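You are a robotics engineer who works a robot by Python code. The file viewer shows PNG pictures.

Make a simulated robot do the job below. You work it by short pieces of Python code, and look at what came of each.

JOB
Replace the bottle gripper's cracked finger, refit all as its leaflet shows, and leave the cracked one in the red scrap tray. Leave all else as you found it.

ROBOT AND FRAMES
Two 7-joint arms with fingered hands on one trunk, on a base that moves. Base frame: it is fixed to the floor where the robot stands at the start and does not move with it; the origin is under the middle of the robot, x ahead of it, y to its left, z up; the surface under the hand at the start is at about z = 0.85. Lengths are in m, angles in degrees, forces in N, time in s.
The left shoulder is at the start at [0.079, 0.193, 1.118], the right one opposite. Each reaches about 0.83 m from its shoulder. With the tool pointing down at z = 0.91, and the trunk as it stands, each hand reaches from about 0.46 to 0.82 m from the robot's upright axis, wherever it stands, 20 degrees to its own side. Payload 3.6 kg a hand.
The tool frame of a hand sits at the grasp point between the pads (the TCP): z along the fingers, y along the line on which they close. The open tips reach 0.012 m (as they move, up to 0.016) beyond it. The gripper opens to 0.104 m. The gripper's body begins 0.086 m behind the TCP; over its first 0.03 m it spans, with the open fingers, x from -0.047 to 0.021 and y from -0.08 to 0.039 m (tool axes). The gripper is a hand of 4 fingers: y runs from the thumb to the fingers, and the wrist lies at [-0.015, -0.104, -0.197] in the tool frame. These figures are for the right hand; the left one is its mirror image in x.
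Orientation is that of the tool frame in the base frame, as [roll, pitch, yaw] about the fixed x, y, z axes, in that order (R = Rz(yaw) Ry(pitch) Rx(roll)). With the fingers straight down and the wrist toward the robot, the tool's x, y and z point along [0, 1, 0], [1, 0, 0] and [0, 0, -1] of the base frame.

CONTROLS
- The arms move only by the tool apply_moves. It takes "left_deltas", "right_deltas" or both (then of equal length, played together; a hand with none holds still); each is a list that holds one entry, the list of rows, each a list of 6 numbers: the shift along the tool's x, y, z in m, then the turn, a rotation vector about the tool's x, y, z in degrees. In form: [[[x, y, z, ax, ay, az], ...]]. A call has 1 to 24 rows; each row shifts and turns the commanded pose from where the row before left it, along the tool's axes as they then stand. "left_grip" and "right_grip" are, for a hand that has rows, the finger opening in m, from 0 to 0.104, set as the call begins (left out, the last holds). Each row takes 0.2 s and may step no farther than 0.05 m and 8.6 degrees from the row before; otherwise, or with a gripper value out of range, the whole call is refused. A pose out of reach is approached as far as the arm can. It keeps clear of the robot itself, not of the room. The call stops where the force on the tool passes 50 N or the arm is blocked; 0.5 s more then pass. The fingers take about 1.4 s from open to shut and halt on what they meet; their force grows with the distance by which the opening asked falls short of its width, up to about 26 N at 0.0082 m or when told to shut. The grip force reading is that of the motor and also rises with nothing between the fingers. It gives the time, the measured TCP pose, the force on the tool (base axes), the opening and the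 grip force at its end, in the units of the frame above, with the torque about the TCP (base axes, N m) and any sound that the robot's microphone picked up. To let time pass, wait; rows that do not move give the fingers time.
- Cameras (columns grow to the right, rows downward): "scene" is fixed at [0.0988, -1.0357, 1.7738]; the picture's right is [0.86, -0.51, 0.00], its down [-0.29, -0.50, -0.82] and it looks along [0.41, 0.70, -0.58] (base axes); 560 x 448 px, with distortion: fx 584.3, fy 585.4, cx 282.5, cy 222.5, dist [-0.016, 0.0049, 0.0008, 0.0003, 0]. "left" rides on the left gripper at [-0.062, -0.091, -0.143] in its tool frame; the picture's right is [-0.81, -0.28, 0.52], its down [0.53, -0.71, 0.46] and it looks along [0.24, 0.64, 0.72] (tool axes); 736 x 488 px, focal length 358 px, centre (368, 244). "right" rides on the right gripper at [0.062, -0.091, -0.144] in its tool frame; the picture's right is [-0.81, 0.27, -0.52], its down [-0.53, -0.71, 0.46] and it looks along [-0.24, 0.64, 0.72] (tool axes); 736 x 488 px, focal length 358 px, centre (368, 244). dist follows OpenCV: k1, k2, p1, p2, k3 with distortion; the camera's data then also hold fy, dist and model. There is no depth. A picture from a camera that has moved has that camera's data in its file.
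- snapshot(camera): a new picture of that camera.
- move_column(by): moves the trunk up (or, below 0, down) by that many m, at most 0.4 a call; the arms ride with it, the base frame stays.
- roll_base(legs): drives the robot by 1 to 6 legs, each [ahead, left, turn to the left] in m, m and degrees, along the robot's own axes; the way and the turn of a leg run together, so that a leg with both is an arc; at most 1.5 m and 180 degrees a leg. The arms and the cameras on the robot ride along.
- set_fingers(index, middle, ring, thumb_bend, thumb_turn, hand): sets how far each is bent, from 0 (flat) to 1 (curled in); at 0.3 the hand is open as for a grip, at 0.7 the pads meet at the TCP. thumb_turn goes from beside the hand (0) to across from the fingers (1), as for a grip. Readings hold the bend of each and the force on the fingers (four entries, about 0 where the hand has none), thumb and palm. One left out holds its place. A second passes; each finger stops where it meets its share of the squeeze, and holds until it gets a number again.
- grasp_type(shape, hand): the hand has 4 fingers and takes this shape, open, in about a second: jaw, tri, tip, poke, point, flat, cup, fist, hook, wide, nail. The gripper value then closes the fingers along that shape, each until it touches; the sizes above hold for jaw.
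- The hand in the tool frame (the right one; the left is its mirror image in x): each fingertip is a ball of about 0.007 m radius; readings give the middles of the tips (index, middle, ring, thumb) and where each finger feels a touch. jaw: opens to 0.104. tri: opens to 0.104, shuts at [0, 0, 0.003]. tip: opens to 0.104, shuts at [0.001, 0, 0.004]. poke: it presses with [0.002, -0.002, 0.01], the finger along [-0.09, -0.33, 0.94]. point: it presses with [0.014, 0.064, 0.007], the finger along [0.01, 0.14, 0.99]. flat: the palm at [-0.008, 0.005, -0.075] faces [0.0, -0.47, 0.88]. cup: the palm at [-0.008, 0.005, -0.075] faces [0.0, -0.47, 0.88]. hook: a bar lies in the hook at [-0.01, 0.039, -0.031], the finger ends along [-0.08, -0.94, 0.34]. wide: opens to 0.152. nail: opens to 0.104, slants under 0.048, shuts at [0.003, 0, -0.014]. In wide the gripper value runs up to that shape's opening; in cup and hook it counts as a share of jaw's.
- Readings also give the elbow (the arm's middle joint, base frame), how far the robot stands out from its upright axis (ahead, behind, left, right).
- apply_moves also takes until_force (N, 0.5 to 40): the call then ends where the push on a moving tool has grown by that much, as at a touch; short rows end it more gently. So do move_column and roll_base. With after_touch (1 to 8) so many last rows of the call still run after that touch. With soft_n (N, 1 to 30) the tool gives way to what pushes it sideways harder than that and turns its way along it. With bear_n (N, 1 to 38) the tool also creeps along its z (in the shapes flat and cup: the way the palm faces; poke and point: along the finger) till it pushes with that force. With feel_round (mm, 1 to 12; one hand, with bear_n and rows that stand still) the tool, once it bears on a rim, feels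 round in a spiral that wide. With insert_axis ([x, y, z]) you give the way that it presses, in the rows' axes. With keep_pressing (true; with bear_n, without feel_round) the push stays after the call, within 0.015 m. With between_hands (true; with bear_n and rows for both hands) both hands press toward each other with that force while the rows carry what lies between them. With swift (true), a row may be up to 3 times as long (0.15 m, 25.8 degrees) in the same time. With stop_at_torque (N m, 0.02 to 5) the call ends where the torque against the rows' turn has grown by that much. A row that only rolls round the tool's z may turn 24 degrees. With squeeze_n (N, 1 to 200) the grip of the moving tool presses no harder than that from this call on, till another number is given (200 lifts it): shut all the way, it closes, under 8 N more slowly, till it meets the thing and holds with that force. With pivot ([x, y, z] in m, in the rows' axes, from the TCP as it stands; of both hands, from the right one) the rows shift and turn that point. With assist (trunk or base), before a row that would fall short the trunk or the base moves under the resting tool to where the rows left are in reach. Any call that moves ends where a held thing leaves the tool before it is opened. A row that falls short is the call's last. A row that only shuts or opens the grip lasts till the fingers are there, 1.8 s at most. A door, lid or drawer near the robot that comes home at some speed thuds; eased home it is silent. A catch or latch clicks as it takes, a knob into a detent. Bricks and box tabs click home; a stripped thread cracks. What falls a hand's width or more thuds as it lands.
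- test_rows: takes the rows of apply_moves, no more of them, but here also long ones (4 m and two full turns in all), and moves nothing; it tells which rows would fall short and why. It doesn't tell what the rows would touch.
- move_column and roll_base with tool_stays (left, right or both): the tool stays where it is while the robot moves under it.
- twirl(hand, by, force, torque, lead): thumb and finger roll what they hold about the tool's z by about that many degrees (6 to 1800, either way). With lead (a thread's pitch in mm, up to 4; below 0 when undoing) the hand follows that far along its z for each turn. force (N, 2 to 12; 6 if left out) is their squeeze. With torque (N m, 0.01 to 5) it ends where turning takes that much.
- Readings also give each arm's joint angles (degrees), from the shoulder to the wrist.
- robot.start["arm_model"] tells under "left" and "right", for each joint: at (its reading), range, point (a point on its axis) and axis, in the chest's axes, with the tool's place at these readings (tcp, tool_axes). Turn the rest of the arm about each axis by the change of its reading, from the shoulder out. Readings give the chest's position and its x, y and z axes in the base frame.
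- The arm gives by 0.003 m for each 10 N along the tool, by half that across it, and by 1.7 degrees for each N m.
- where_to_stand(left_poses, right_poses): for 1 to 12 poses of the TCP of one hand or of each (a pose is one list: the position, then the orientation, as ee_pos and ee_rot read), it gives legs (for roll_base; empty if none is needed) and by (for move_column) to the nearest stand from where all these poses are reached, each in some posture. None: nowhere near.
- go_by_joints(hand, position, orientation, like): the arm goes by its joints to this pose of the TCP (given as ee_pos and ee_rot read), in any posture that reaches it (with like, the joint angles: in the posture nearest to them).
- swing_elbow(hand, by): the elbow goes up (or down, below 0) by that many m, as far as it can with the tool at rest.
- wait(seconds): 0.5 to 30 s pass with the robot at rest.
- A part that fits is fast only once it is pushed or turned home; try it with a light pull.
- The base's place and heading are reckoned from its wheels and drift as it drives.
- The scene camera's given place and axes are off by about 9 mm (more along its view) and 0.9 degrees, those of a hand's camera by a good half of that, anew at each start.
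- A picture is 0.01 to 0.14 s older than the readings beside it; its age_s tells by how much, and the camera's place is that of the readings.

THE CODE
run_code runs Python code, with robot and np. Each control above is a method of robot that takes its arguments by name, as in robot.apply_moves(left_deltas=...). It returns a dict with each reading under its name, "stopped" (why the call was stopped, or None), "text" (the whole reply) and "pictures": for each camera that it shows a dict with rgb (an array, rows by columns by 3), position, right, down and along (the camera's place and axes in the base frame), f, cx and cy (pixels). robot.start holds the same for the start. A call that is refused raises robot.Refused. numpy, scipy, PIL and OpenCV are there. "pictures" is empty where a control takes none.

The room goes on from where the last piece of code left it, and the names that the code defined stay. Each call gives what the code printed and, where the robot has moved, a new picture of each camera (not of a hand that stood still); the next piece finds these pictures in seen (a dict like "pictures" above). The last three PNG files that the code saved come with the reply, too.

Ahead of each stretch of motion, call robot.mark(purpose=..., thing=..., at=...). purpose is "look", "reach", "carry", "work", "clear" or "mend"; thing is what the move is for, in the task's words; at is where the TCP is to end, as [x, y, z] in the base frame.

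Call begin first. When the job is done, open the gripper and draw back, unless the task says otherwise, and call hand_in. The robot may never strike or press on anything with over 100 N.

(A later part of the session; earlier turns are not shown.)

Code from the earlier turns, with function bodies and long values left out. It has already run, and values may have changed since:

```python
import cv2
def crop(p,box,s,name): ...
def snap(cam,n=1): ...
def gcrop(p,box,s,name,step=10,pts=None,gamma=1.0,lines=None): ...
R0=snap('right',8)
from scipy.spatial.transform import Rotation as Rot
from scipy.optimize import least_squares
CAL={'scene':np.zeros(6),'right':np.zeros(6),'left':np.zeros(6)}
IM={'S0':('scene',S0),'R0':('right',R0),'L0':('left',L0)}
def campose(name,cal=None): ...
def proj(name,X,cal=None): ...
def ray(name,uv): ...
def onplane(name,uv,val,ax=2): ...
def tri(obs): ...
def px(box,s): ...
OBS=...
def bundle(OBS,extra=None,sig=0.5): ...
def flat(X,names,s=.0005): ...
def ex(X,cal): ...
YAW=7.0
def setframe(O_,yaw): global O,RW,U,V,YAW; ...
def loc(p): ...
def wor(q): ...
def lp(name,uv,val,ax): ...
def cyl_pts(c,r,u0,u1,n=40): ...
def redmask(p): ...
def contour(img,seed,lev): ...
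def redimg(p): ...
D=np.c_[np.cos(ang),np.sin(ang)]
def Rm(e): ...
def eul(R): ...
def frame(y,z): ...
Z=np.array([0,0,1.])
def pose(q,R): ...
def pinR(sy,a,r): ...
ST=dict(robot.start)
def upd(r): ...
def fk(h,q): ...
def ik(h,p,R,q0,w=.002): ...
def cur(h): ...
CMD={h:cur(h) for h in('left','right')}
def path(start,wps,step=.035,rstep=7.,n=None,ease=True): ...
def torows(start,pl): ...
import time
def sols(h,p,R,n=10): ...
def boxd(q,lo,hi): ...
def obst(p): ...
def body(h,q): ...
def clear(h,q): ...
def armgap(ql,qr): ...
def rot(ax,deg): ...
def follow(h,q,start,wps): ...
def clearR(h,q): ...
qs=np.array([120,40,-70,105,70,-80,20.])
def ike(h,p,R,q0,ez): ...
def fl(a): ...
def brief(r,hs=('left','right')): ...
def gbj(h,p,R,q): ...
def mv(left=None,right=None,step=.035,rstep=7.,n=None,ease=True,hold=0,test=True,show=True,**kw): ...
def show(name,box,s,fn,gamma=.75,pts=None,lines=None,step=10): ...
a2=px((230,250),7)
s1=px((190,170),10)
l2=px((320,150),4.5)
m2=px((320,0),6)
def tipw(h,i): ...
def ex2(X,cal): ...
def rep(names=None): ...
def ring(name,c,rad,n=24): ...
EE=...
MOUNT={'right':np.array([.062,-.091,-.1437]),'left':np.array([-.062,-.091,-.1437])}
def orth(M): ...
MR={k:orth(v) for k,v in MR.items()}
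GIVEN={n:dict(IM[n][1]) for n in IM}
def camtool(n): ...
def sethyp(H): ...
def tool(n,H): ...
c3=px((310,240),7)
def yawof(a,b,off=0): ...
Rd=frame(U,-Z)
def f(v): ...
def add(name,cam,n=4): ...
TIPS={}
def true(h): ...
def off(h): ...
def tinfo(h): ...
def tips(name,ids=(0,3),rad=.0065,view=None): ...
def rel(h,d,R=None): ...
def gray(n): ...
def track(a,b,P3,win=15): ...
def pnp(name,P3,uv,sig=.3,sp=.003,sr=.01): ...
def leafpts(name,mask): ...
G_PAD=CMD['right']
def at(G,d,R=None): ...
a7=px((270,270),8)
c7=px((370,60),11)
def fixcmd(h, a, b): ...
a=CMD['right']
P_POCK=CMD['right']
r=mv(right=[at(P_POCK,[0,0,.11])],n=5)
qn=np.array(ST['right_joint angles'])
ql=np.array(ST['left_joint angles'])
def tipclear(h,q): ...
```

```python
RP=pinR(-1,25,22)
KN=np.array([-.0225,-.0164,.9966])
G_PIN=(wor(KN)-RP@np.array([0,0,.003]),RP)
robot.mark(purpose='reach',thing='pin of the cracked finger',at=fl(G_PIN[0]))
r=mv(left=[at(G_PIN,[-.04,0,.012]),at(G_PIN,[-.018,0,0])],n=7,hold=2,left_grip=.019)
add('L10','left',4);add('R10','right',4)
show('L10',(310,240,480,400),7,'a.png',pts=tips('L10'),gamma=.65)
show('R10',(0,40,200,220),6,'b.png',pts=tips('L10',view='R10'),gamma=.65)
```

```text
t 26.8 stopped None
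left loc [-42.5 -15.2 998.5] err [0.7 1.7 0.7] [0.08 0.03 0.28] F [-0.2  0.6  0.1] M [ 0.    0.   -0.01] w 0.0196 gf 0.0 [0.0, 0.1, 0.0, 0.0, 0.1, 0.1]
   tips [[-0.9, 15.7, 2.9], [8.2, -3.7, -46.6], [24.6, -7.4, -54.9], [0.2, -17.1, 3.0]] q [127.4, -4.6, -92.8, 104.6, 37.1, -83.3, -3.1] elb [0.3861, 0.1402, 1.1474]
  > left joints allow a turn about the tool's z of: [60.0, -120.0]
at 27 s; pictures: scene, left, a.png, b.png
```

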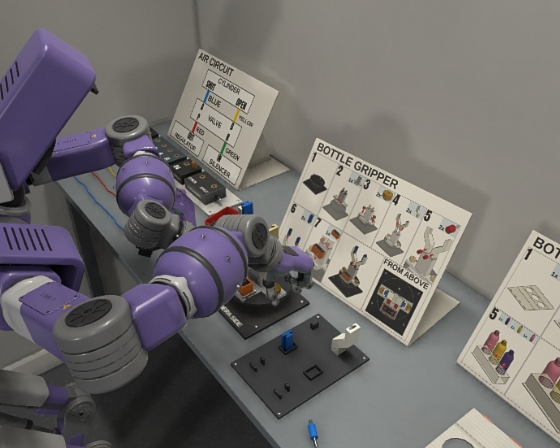

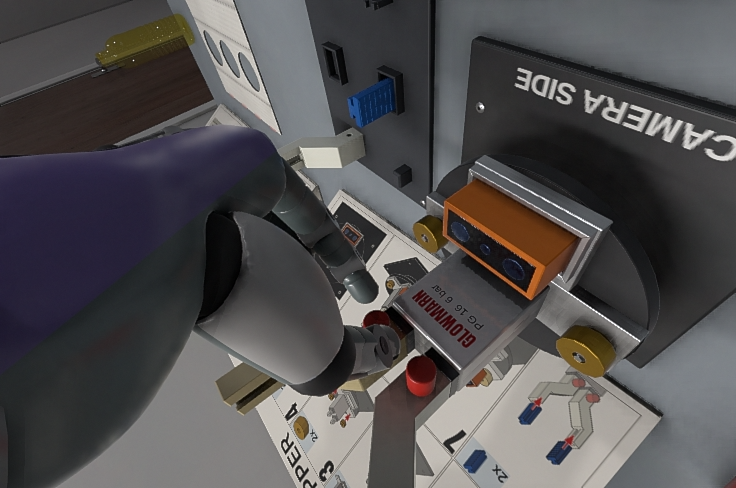

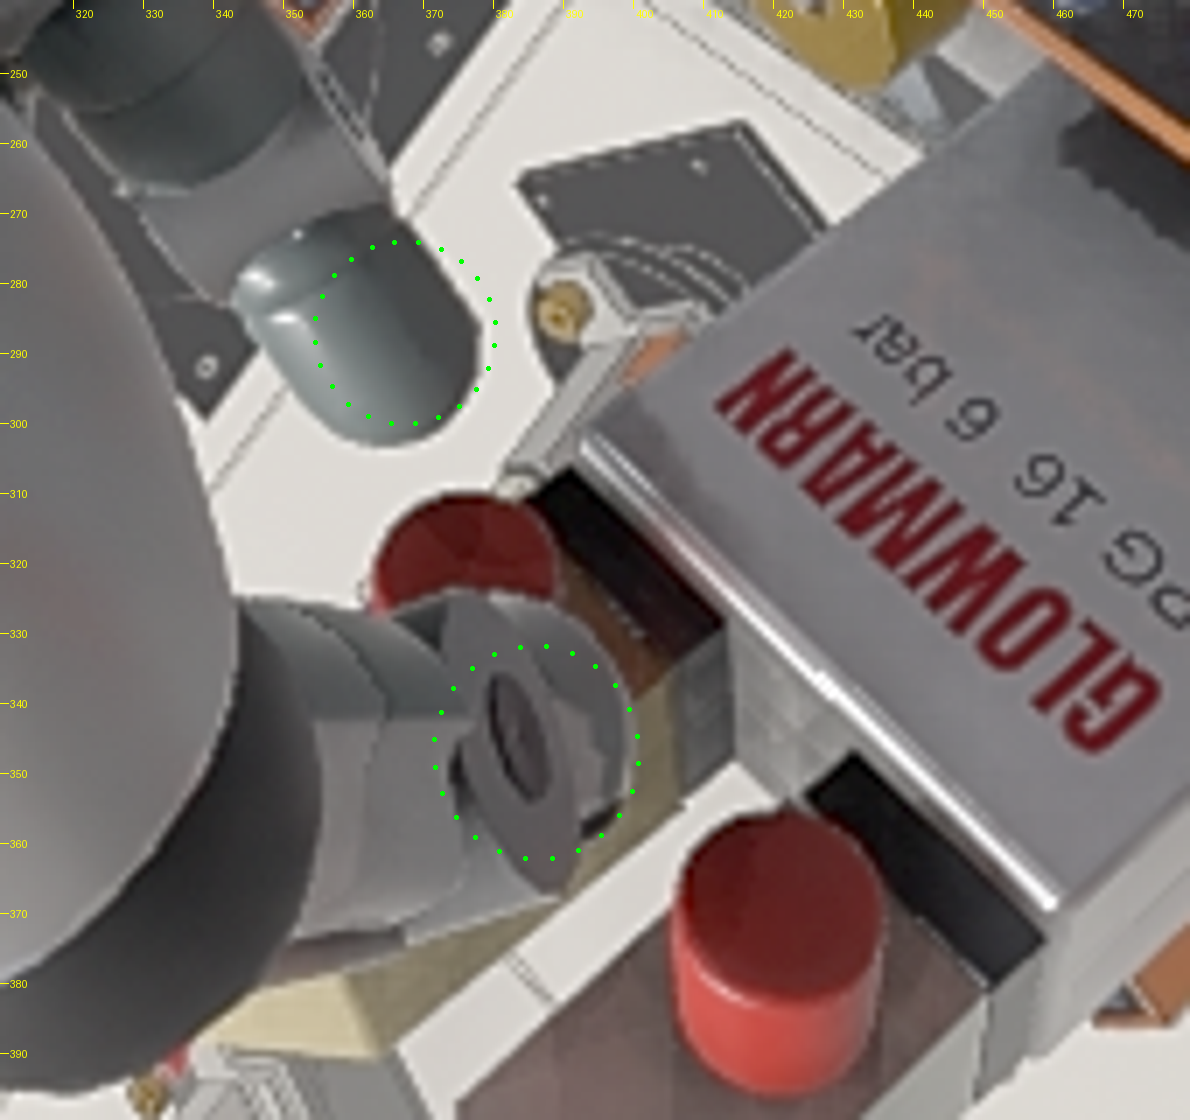

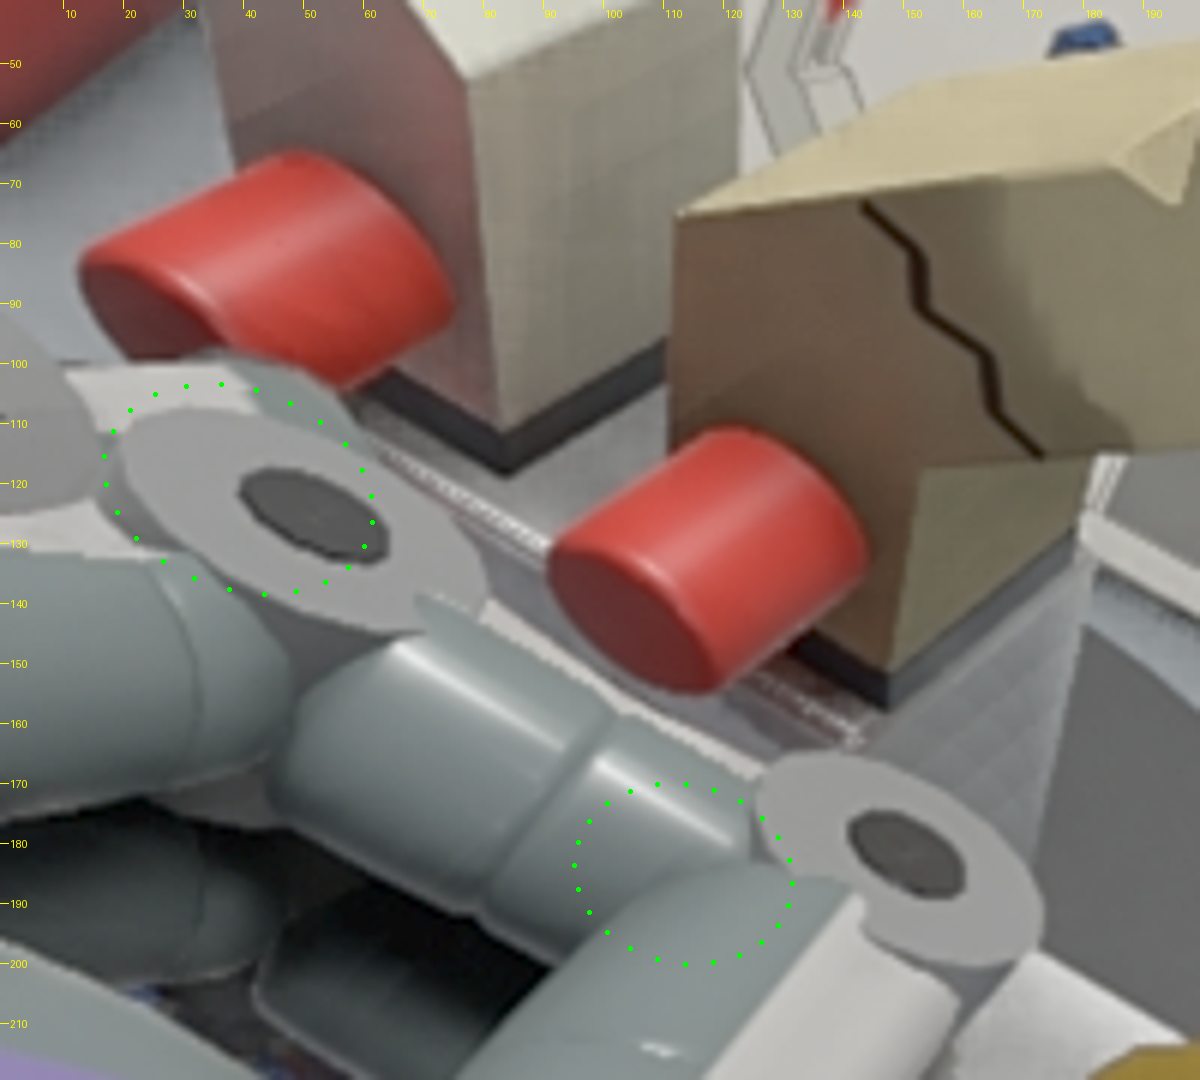

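```python
show('L10',(400,60,680,400),4,'a.png',gamma=.7)
show('R9',(0,150,330,420),4.2,'b.png',gamma=.7)
show('R9',(90,0,320,170),6,'c.png',gamma=.7)
```

```text
at 27 s; pictures: a.png, b.png, c.png
```

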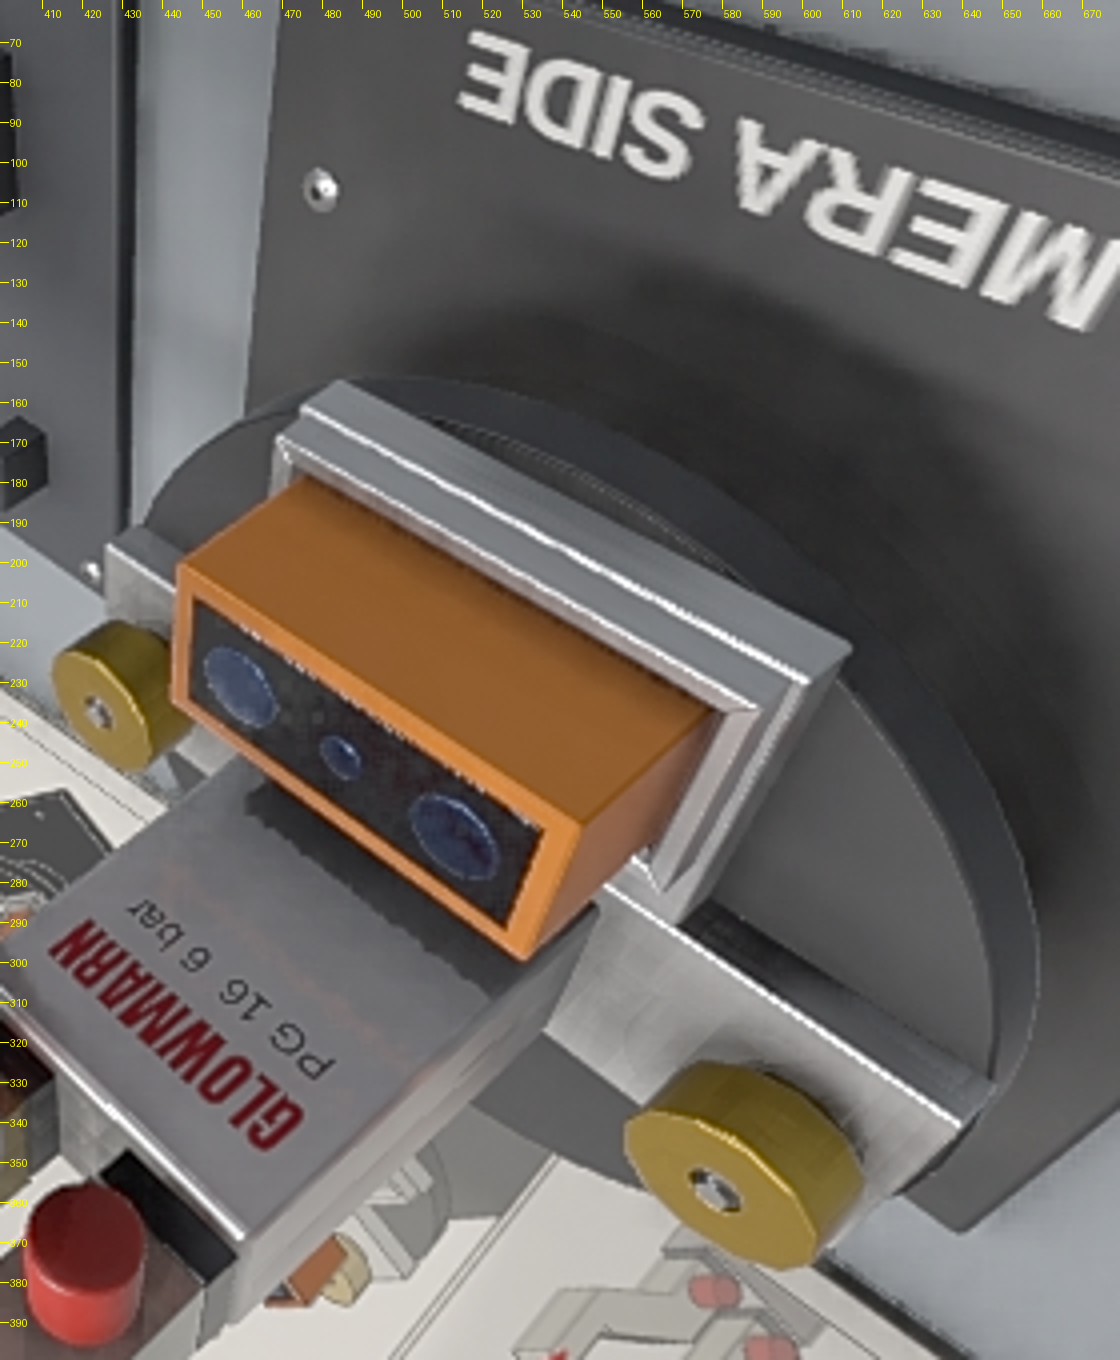

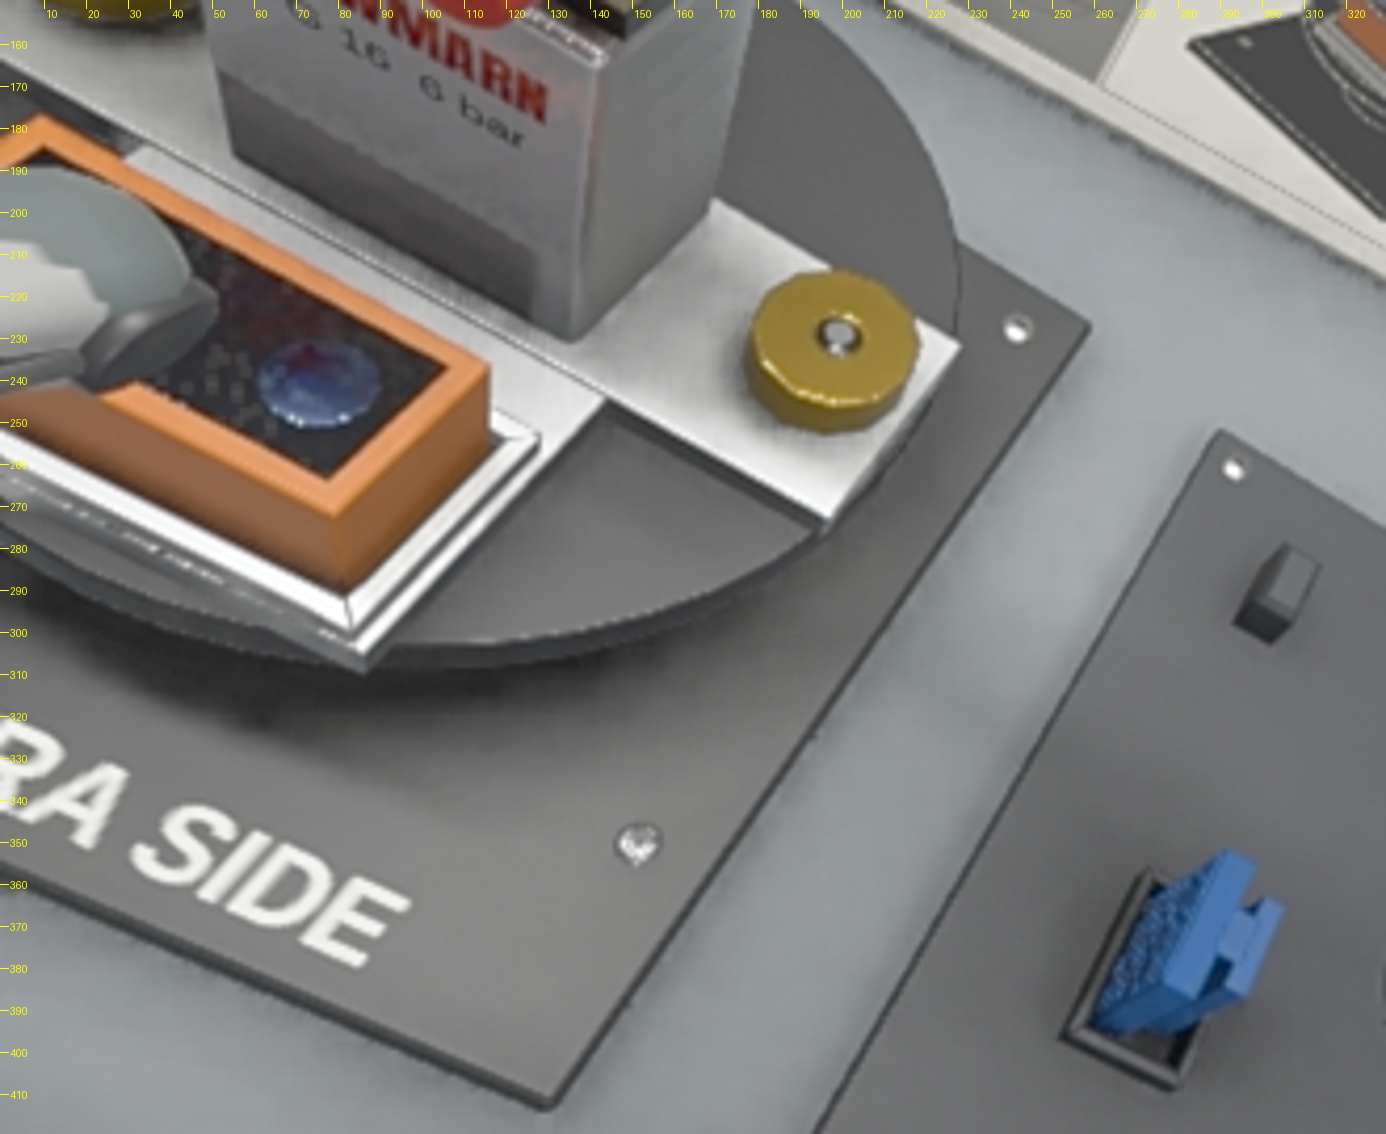

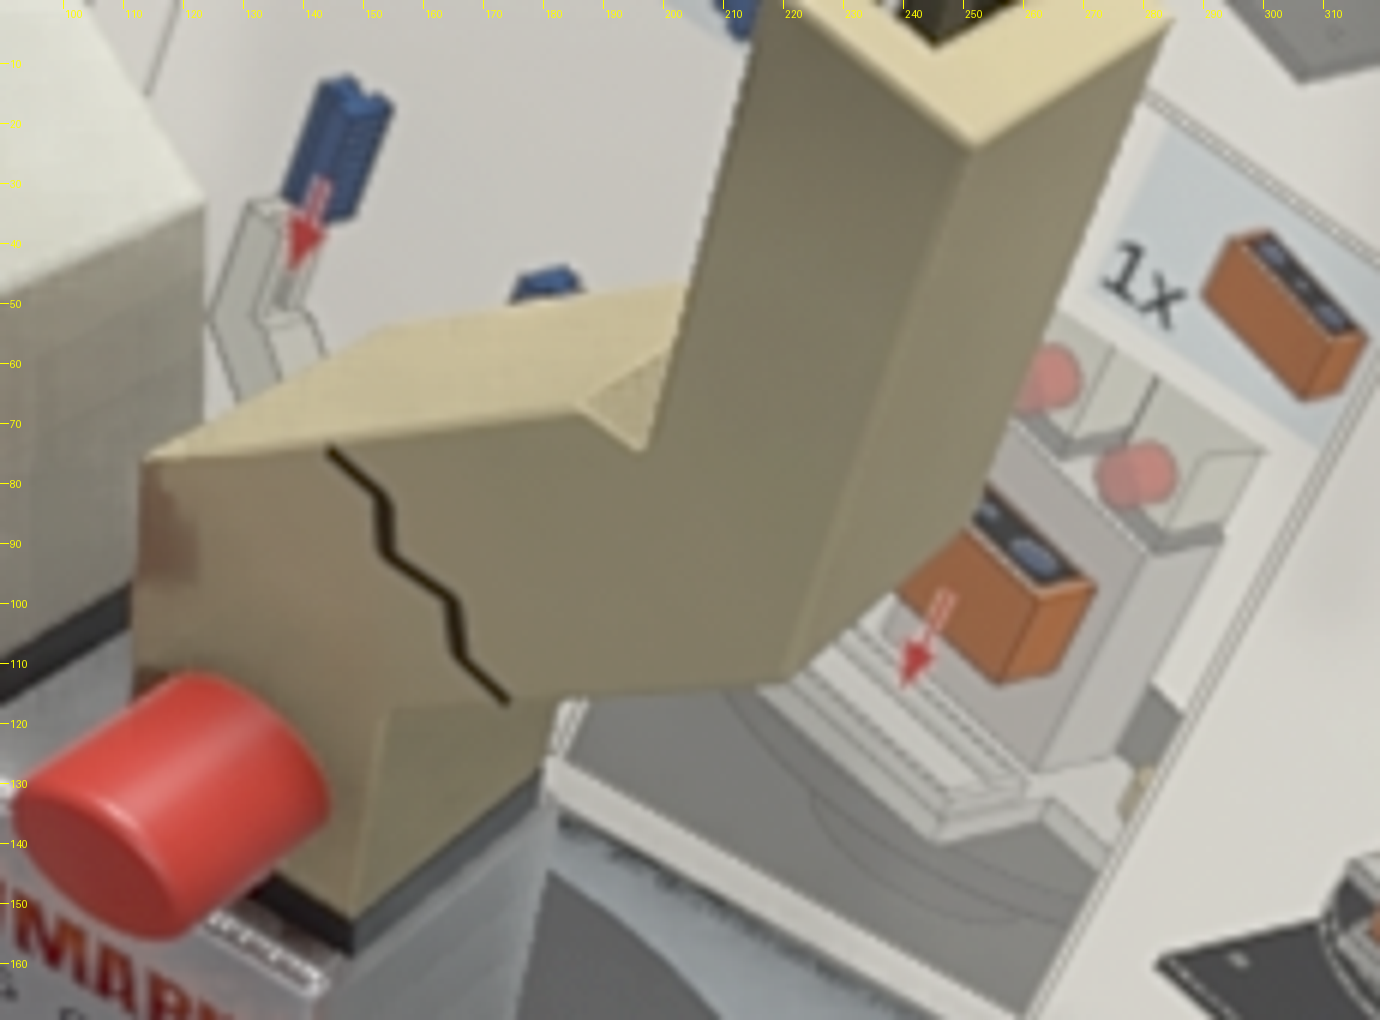

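```python
Oold=np.array([.53665,-.1658,0]);RWold=rot(Z,7.0)
def wold(q): return Oold+RWold@np.array(q)
Rd_old=frame(RWold[:,0],-Z);RP_old=rot(Z,7.0-YAW)@pinR(-1,25,15)
CMDS={'R1':(wold([-.005,-.085,1.16]),Rd_old),'R2':(wold([0,-.037,1.115]),Rd_old),'R3':(wold([0,-.037,1.115]),Rd_old),'L2':(wold([-.085,.025,1.045]),RP_old),'L7':(wold([-.085,.025,1.045]),RP_old),
 'R5':G_PAD,'R7':at(G_PAD,[-.0452,-.1185,-.174]),'R9':CMD['right'],'R10':CMD['right'],'L10':CMD['left']}
PRI={}
def prior(n):
    keep=IM[n];IM[n]=(keep[0],GIVEN[n]);pc,Rc=camtool(n);IM[n]=keep
    ps=[pc,EE[n][0]];w=[1/1.2**2,1/.7**2];Rs=[Rc,EE[n][1]]
    if n in CMDS: ps.append(CMDS[n][0]);w.append(1/.55**2);Rs+= [CMDS[n][1]]
    PRI[n]=(np.average(ps,0,w),Rot.from_matrix(Rs).mean().as_matrix());return PRI[n]
TP={}
def setpose(n,p,R):
    cam=IM[n][0];d=dict(IM[n][1]);M=R@MR[cam];d.update(position=p+R@MOUNT[cam],right=M[:,0],down=M[:,1],along=M[:,2]);IM[n]=(cam,d);TP[n]=(p,R)
def campose(name,cal=None):
    cam,p=IM[name]; c=(cal or CAL)[cam]
    M=np.array([p['right'],p['down'],p['along']],float).T
    return np.array(p['position'])+M@c[3:], M@cv2.Rodrigues(np.array(c[:3],float))[0], p
def add(name,cam,n=4):
    IM[name]=(cam,snap(cam,n));GIVEN[name]=dict(IM[name][1])
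    if cam!='scene':
        EE[name]=cur(cam);TIPS[name]=np.array(ST[cam+'_fingertips']);CMDS[name]=CMD[cam];setpose(name,*prior(name))
    return IM[name][1]
def tips(name,ids=(0,3),rad=.0065,view=None):
    p,R=TP[name];return sum([ring(view or name,p+R@TIPS[name][i],rad) for i in ids],[])
e7=px((130,100),4.4);f7=px((0,40),6);la10=px((400,60),4);b9=px((0,150),4.2);c9=px((90,0),6);a10=px((310,240),7);b10=px((0,40),6);a5=px((310,250),9)
NEW={'nutR':{'R7':e7(464,159),'L10':la10(98,710),'R9':b9(839,335)},'nutL':{'L10':la10(714,1188)},
'flNR':{'R7':e7(450,431),'L10':la10(106,545),'R9':b9(829,519)},'flFR':{'R7':e7(616,230),'R9':b9(961,345)},'flNL':{'L10':la10(961,1127)},
'bFR':{'R7':e7(646,292),'R9':b9(1017,328)},'bNR':{'R7':e7(167,911),'L10':la10(321,189),'R9':b9(638,843)},'bcFR':{'R7':e7(737,298),'R9':b9(1092,324)},
'matFL':{'R7':e7(922,487),'L10':la10(92,572),'R9':b9(1234,467)},'matcFL':{'R7':e7(899,440),'R9':b9(1221,428)},
'camNR':{'R7':f7(372,711),'L10':la10(180,563),'R9':b9(334,516)},'camFR':{'R7':f7(730,466),'L10':la10(172,700),'R9':b9(490,364)},'camNL':{'L10':la10(582,826)},'camFL':{'L10':la10(526,963),'R9':b9(41,113)},
'oKnee':{'R9':c9(143,460)},'oElb':{'R9':c9(790,680)},'oKneeO':{'R9':c9(386,710)},'LfKnee':{'R10':b10(470,80)},'LfKneeF':{'R9':c9(205,200)},
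'jawRNO':{'R9':c9(352,957),'R10':b10(888,714),'L2':l2(481,551)},
'jawLNI':{'R10':b10(508,479),'L10':a10(853,750),'L2':l2(599,684)},
'pockNL':{'R7':a7(272,812),'L7':c7(805,378),'L2':m2(733,561)},'pockFL':{'R7':a7(440,416),'L7':c7(793,703),'L2':m2(733,744),'R9':b9(1149,868)},
'postNLb':{'R7':e7(931,680),'L2':m2(773,1010),'R9':b9(1233,625)},'postNRb':{'R7':e7(980,711),'L2':m2(741,985),'R9':b9(1271,645)},
'hub7':{'R7':a7(671,731),'L7':c7(158,552)}}
for k,v in NEW.items(): OBS.setdefault(k,{}).update(v)
OBS['jawRNO'].pop('L2')
for n in ['R0','L0','R1','R2','R3','R5','R7','R9','R10','L2','L7','L10']: setpose(n,*prior(n))
# anchors: (view, pose image, tool point mm, pixel, sigma)
ANCH=[('R2','R2',[.8,23.3,3.9],a2(1020,277),1.5),('R3','R3',[0,25.2,4.6],c3(467,330),1.5),('R7','R7',[.6,14.6,3.0],a7(812,243),1.5),
('S1','R2',[.8,23.3,3.9],s1(865,378),.7),('S1','R2',[.3,-27.1,1.9],s1(658,465),.7),('S1','L2',[-.4,58.4,2],s1(428,905),.7),('L2','L2',[-.4,58.4,2],l2(103,352),1.5),('L10','L10',[-.9,15.7,2.9],a10(392,360),1.5)]
def bundle2(sig=.4):
    names=list(OBS); X0=np.array([tri(OBS[n]) for n in names]); cams=['scene','right','left']
    pr={'scene':np.r_[[np.radians(.55)]*3,.004,.004,.008],'right':np.r_[[np.radians(.33)]*3,.0025,.0025,.004],'left':np.r_[[np.radians(.33)]*3,.0025,.0025,.004]}
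    byim={}
    for i,n in enumerate(names):
        for im,uv in OBS[n].items(): byim.setdefault(im,[]).append((i,uv))
    H=sorted({n for n in list(byim)+[a[1] for a in ANCH] if IM[n][0]!='scene'});k0=18+6*len(H)
    ix={im:([i for i,_ in l],np.array([u for _,u in l])) for im,l in byim.items()}
    def f(v):
        cal={c:v[6*i:6*i+6] for i,c in enumerate(cams)}; Xa=v[k0:].reshape(-1,3); r=[cal[c]/pr[c] for c in cams]
        for j,n in enumerate(H):
            d=v[18+6*j:24+6*j];setpose(n,PRI[n][0]+d[:3],cv2.Rodrigues(d[3:].copy())[0]@PRI[n][1]);r.append(d/np.r_[[.0005]*3,[np.radians(.08)]*3])
        for im,(ii,uu) in ix.items(): r.append(((proj(im,Xa[ii],cal)-uu)/sig).ravel())
        Xd=dict(zip(names,Xa));r.append(ex(Xd,cal)+flat(Xd,['padNI','padNO','padFI','padFO','padTN','padTF'],.0003)+flat(Xd,['flFL','flNL'])+flat(Xd,['bFL','bNL'])+flat(Xd,['postNLb','postNRb','matcFL']))
        for vw,n,t,uv,s_ in ANCH: r.append((proj(vw,TP[n][0]+TP[n][1]@np.array(t)/1000,cal)-uv)/s_)
        hb=(TP['R7'][1].T@(Xd['hub7']-TP['R7'][0])+np.array([-.0002,.0005,.0003]))*[-1,1,1]
        r.append((proj('L10',TP['L10'][0]+TP['L10'][1]@hb,cal)-a10(519,735))/1.5)
        return np.concatenate(r)
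    so=least_squares(f,np.r_[np.concatenate([CAL[c] for c in cams]),np.zeros(6*len(H)),X0.ravel()],loss='soft_l1',x_scale=0.001,max_nfev=25)
    f(so.x)
    for i,c in enumerate(cams): CAL[c]=so.x[6*i:6*i+6]
    for j,n in enumerate(H): print(n,(so.x[18+6*j:21+6*j]@RW*1000).round(2),np.degrees(so.x[21+6*j:24+6*j]).round(2), 'vs cmd',((TP[n][0]-CMDS[n][0])@RW*1000).round(1) if n in CMDS else '')
    print('anchors',so.fun[-2*len(ANCH)-2:].round(1))
    return dict(zip(names,so.x[k0:].reshape(-1,3)))
t=time.time();X=bundle2();print(time.time()-t)
for n in X:
    e={i:np.round(proj(i,X[n])-u,1) for i,u in OBS[n].items()};print(n,(loc(X[n])*1000).round(1),{i:v for i,v in e.items() if np.abs(v).max()>.8})
for c in CAL: print(c,np.degrees(CAL[c][:3]),CAL[c][3:])
```

```text
L0 [0.15 0.18 0.1 ] [0.02 0.03 0.01] vs cmd 
L10 [ 0.12  0.68 -0.  ] [-0.01  0.01 -0.02] vs cmd [0.4 1.3 0.2]
L2 [ 0.13 -0.52 -0.1 ] [0.05 0.   0.03] vs cmd [ 0.1 -0.5  0. ]
L7 [-0.03 -0.14  0.14] [-0.03  0.01 -0.  ] vs cmd [ 0.  -0.2  0.2]
R0 [ 0.12 -0.11  0.45] [ 0.   -0.09 -0.06] vs cmd 
R1 [-0.27  0.22 -0.54] [-0.    0.01  0.05] vs cmd [-0.3  0.1 -0.3]
R10 [-0.36 -0.31 -0.66] [-0.03 -0.03  0.01] vs cmd [-0.8 -0.2 -0.5]
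R2 [-0.12 -0.09  0.37] [ 0.02  0.01 -0.01] vs cmd [-0.4 -0.2  0.4]
R3 [-0.  0. -0.] [ 0. -0. -0.] vs cmd [-0.3 -0.3  0.2]
R7 [ 0.29 -0.05  0.61] [ 0.01  0.04 -0.01] vs cmd [ 0.2 -0.3  0.7]
R9 [-0.02  0.18 -0.62] [0.   0.01 0.03] vs cmd [-0.8 -0.4 -0.5]
anchors [-0.4 -0.6 -0.1 -0.   0.3  0.8  0.2  0.1 -0.1 -0.3 -0.8 -0.2  0.5 -0.3 -0.4 -3.1  0.4  2. ]
25.43733549118042
matFL [  61.2 -127.9  857.2] {}
matNL [-152.3 -128.8  856.9] {}
matNR [-152.  -272.8  856.8] {}
matcNL [-159.  -121.4  855.7] {}
matcNR [-158.5 -280.1  855.7] {}
matcFL [  69.1 -120.9  856. ] {}
bFR [ 61.4 -72.2 859.1] {}
bNR [-62.3 -72.6 858.9] {}
bNL [-62.4  71.5 858.9] {}
bcNL [-99.2  83.7 857.6] {}
bcNR [-99.3 -84.6 857.6] {}
bcFR [ 73.6 -84.5 857.7] {}
nutR [ -0.1 -56.5 923.8] {}
nutL [ -0.1  55.7 923.4] {}
flNL [-19.7  69.7 908. ] {}
flNR [-19.9 -70.5 908.1] {}
flFR [ 20.  -70.3 907.9] {}
camNL [-63.5  27.5 936. ] {'S0': array([0. , 0.9]), 'R0': array([-0.1,  1. ])}
camNR [-63.1 -28.6 936.1] {'S0': array([-0.4, -0.9])}
camFR [-37.2 -28.4 936.4] {}
camFL [-37.   27.9 936.3] {'R2': array([-0., -1.])}
LpadNI [ -11.8   33.8 1085.8] {}
LfKnee [ -12.8    7.1 1016.8] {}
nfTopNO [  21.9 -265.   947.4] {}
nfTopFO [  48.1 -265.1  948.3] {}
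nfTopFI [  47.9 -252.7  948.5] {}
nfTopNI [  22.2 -252.7  948.4] {}
nfBotNO [  22.1 -235.8  857.5] {}
nfKnee [  22.9 -218.3  889. ] {}
nfHole [  22.  -226.1  868.8] {}
leafBR [ 155.6 -303.2  855.5] {}
leafTR [ 301.8 -287.8 1116.9] {}
leafTL [ 261.3  129.8 1116.3] {}
flFL [ 19.7  69.4 908. ] {}
bFL [ 61.   72.  858.8] {}
leafBL [112.6 114.8 855.2] {}
LpadNO [ -11.6   39.5 1085.4] {}
LpadFI [  12.    33.9 1086.4] {}
LpadFO [  12.4   39.7 1085.5] {}
LfTopNO [ -12.9   52.5 1075.8] {}
LfTopFO [  13.2   52.4 1075.4] {}
LfKneeF [  13.2    6.8 1016.6] {}
padNI [ -11.7  -34.5 1085.7] {}
padNO [ -11.5  -40.4 1085.5] {}
padFI [  12.1  -34.9 1085.9] {}
padFO [  12.1  -40.4 1085.8] {}
padTN [  -7.5  -47.8 1085.7] {}
padTF [   8.1  -48.1 1085.6] {}
padBNI [ -11.8  -34.  1047.1] {}
padBNO [ -12.3  -39.7 1047.4] {}
oKnee [ -12.6   -7.7 1016.7] {}
oKneeF [  12.9   -7.4 1016.8] {}
oElb [ -12.4  -52.6 1033.9] {}
oKneeO [ -12.7  -26.2 1008.4] {}
jawRNO [-326.6 -211.5 1427. ] {}
jawLNI [-12.6   6.6 979.1] {}
pockNL [ -61.2 -149.   864.9] {}
pockFL [ -29.1 -149.4  864. ] {}
postNLb [  27.4 -143.9  856.3] {}
postNRb [  27.6 -153.5  856.2] {}
hub7 [ -72.1 -147.2  930. ] {}
scene [-0.8532 -0.2372  0.0461] [-0.0049 -0.0011  0.0172]
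right [ 0.6688 -0.0352  0.1052] [ 0.0009 -0.0037  0.0047]
left [-0.3019  0.1337  0.1461] [-0.002   0.0004  0.0107]
at 27 s; pictures: none, as the robot has not moved
```

```python
del OBS['jawRNO'];del X['jawRNO']
CK=[('R0',contour(redimg(R0),(95,136),65)),('S1',contour(redimg(IM['S1'][1]),(254,254),75)),('R2',contour(redimg(IM['R2'][1]),(240,380),55)),('R10',contour(redimg(IM['R10'][1]),(120,130),45)),('L2',contour(redimg(IM['L2'][1]),(413,283),45))]
def f(v):
    r=[]
    for im,c in CK:
        q=proj(im,cyl_pts((v[0],v[1]),v[2],v[3],v[4])); r.append((q@D.T).max(0)-(c@D.T).max(0))
    return np.concatenate(r)
so=least_squares(f,[-.016,.996,.0063,-.028,-.0135],x_scale=.001,loss='soft_l1');KF=so.x;print('knob',so.x*1000,so.fun.reshape(5,-1).std(1))
p,R=TP['L10'];T=[loc(p+R@TIPS['L10'][i])*1000 for i in (0,3)];print('tips',T,np.mean(T,0))
kp=list(cyl_pts(KF[:2],KF[2],KF[3],KF[4],24))
show('L10',(330,260,450,400),8,'a.png',pts=tips('L10',rad=.0063)+kp,gamma=.65)
show('R10',(0,40,200,220),6,'b.png',pts=kp+tips('L10',view='R10',rad=.0075),gamma=.65)
```

```text
knob [-16.2539 996.2736   6.5056 -27.4477 -13.5916] [0.4166 0.2393 0.4781 0.8503 0.828 ]
tips [array([-40.6017, -29.3241, 990.1879]), array([ -40.0808,    0.7275, 1003.367 ])] [-40.3413 -14.2983 996.7775]
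at 27 s; pictures: a.png, b.png
```

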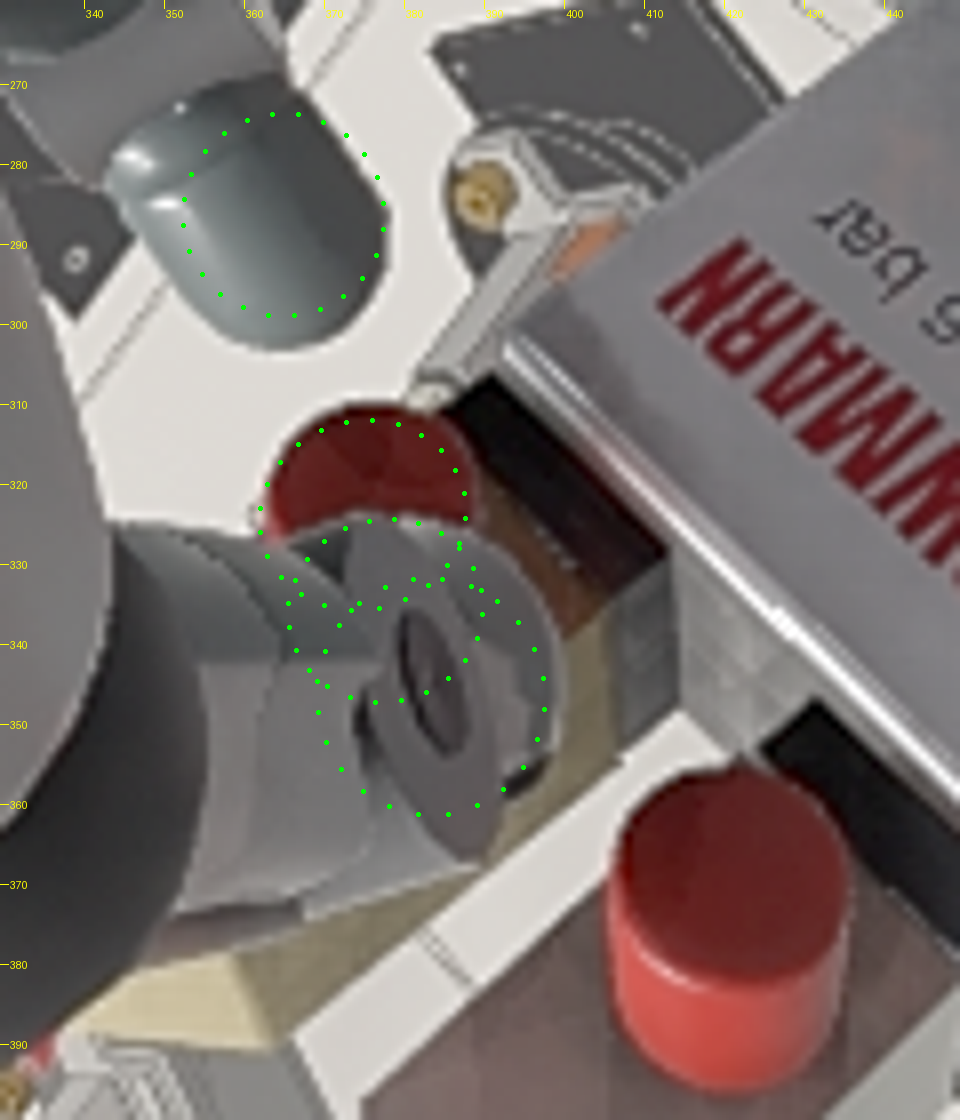

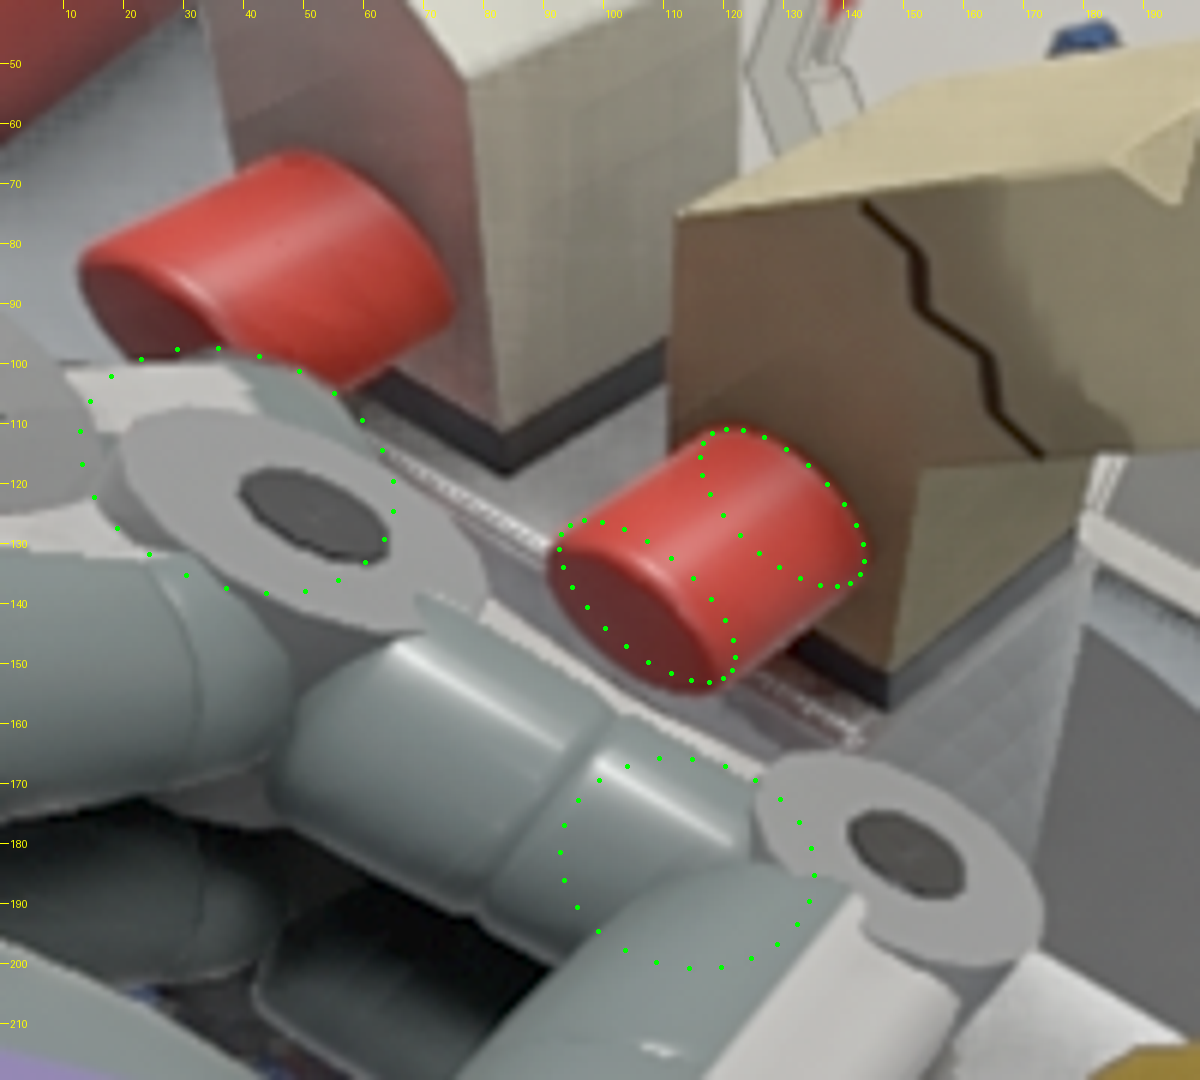

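```python
G_PIN=rel('left',[.0178,-.0018,-.0005])
r=mv(left=[rel('left',[.005,-.0018,-.0005]),G_PIN],n=4,hold=1,until_force=4)
if not r['stopped']:
    r=mv(left=[G_PIN],n=1,hold=4,left_grip=0.0,squeeze_n=22)
add('L11','left',4);add('R11','right',4)
show('L11',(330,260,450,400),8,'a.png',pts=tips('L11',rad=.0063)+kp,gamma=.65)
show('R11',(40,60,240,220),6,'b.png',gamma=.65)
```

```text
t 28.0 stopped None
left loc [-25.2 -17.  997.9] err [0.2 1.6 0.6] [-0.21  0.01  0.15] F [-0.2  0.2  0.5] M [ 0.04 -0.02  0.02] w 0.0194 gf 0.1 [0.0, 0.0, 0.0, 0.0, 0.1, 0.1]
   tips [[-0.5, 15.2, 3.9], [8.2, -3.7, -46.6], [24.6, -7.4, -54.9], [0.2, -17.1, 3.0]] q [127.8, -4.0, -93.4, 101.7, 37.5, -80.1, -4.6] elb [0.384, 0.1413, 1.1489]
  > left joints allow a turn about the tool's z of: [50.0, -120.0]
t 30.1 stopped None
left loc [-25.6 -17.3 998.2] err [-0.1  1.4  0.9] [0.08 0.03 0.08] F [ 0.6 -0.1 -0.1] M [-0.03  0.    0.02] w 0.0097 gf 21.4 [18.2, 0.0, 0.0, 0.0, 18.9, 0.1]
   tips [[-0.9, 12.1, 2.5], [9.1, -2.6, -58.9], [25.1, -4.2, -66.0], [-0.3, -10.7, 2.3]] q [127.8, -4.0, -93.4, 101.7, 37.5, -80.1, -4.6] elb [0.384, 0.1413, 1.1489]
  > left_touch: [[-0.0007, 0.0067, 0.0043], -, -, [-0.0005, -0.0057, 0.0032]]
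  > left joints allow a turn about the tool's z of: [50.0, -120.0]
at 30 s; pictures: scene, left, a.png, b.png
```

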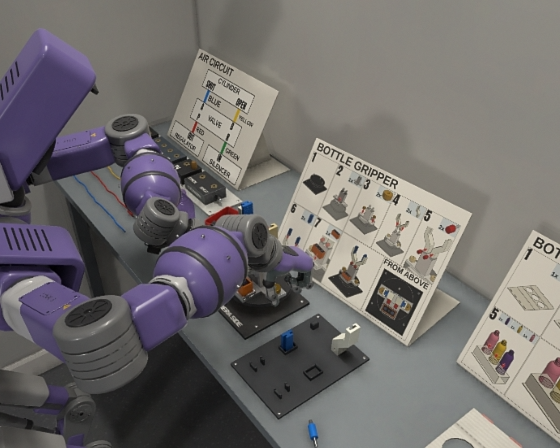

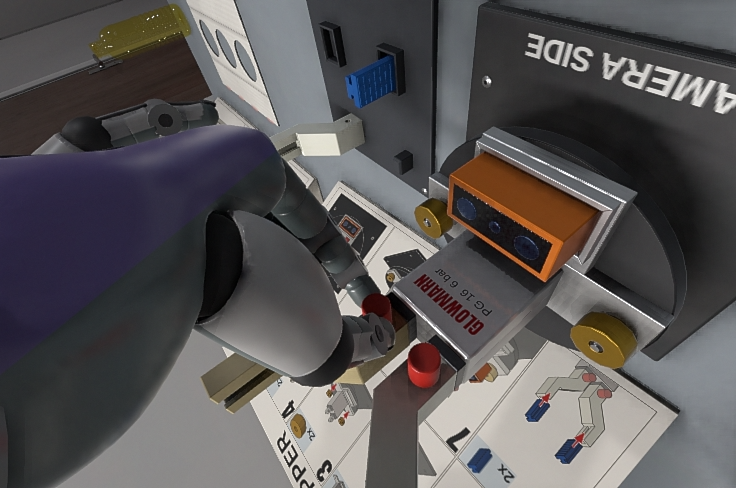

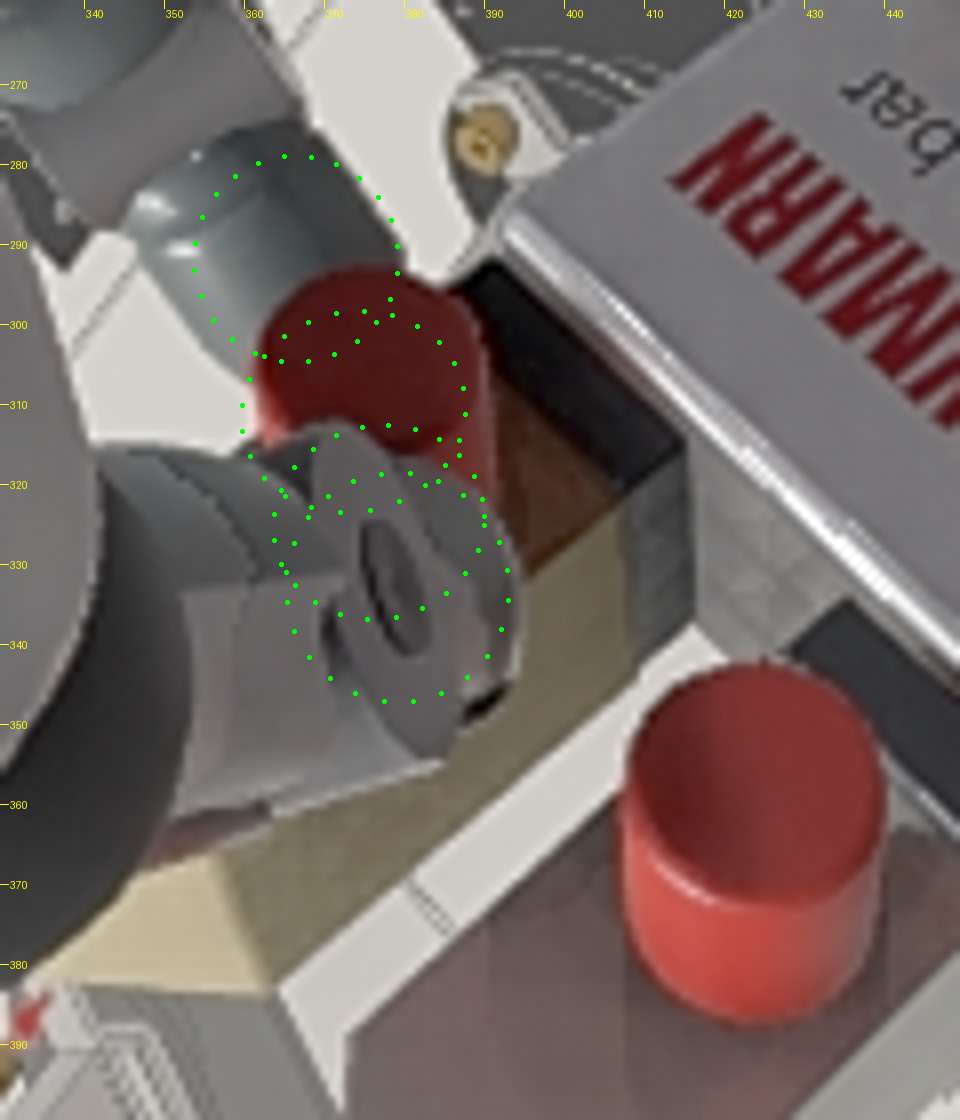

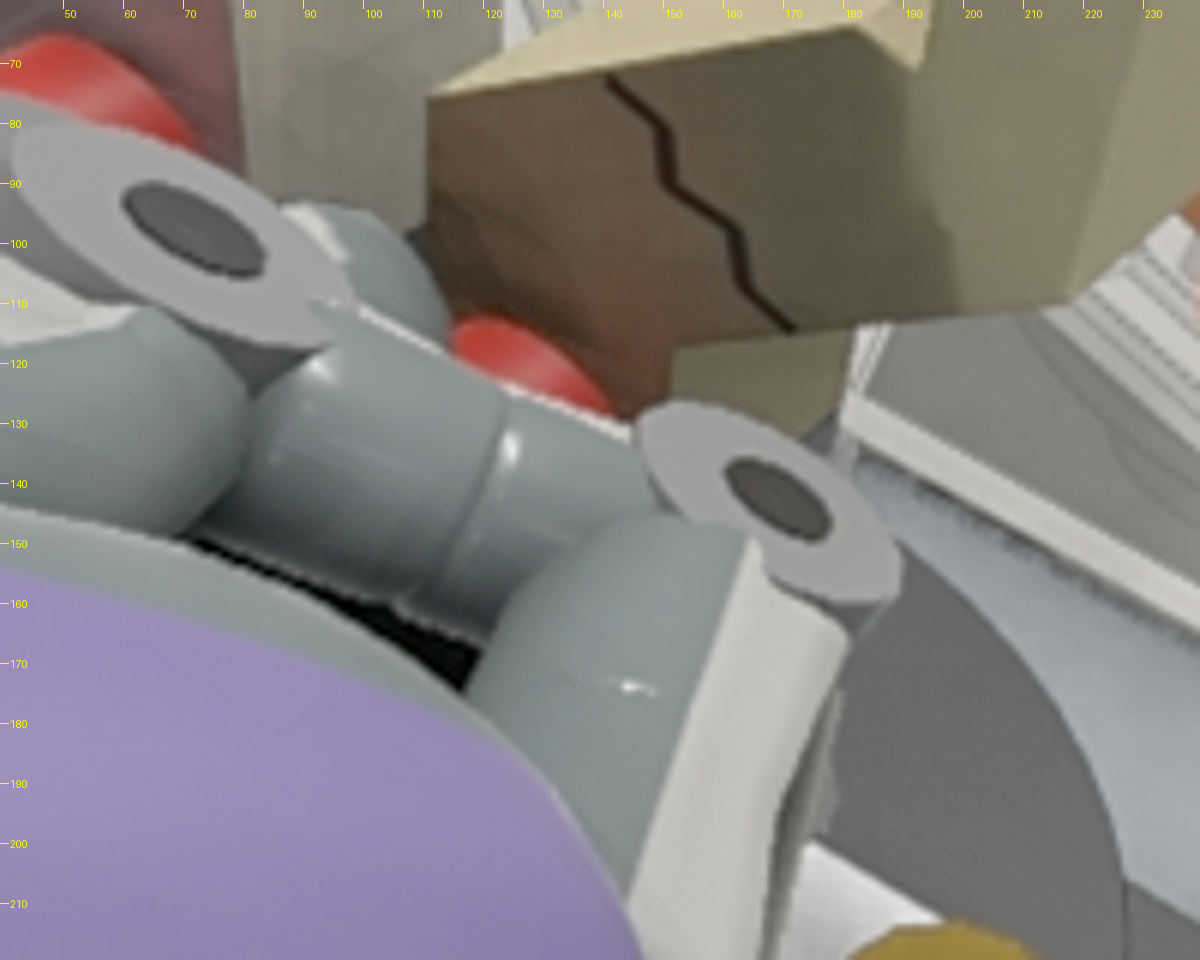

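```python
robot.mark(purpose='work',thing='pin of the cracked finger',at=fl(at(G_PIN,[-.040,0,0])[0]))
r=mv(left=[at(G_PIN,[-.040,0,0])],n=7,until_force=20)
if r['stopped']: fixcmd('left',G_PIN,CMD['left'])
add('L12','left',4);add('R12','right',4)
show('L12',(330,250,450,390),8,'a.png',gamma=.65)
show('R12',(0,60,200,240),6,'b.png',gamma=.65)
```

```text
t 32.1 stopped None
left loc [-65.4 -18.3 996.5] err [ 0.1  0.3 -0.8] [0.08 0.03 0.08] F [-0.8  0.3 -0.1] M [ 0.02  0.02 -0.03] w 0.0097 gf 21.9 [19.5, 0.0, 0.0, 0.0, 19.6, 0.1]
   tips [[-2.3, 11.3, 2.9], [9.1, -2.6, -58.9], [25.1, -4.2, -66.0], [-0.3, -10.7, 2.3]] q [127.7, -6.7, -92.8, 106.5, 37.2, -86.4, -0.6] elb [0.3821, 0.1286, 1.1503]
  > left_touch: [[-0.003, 0.0069, 0.0041], -, -, [-0.0016, -0.0058, 0.0033]]
  > left joints allow a turn about the tool's z of: [60.0, -110.0]
at 32 s; pictures: scene, left, a.png, b.png
```

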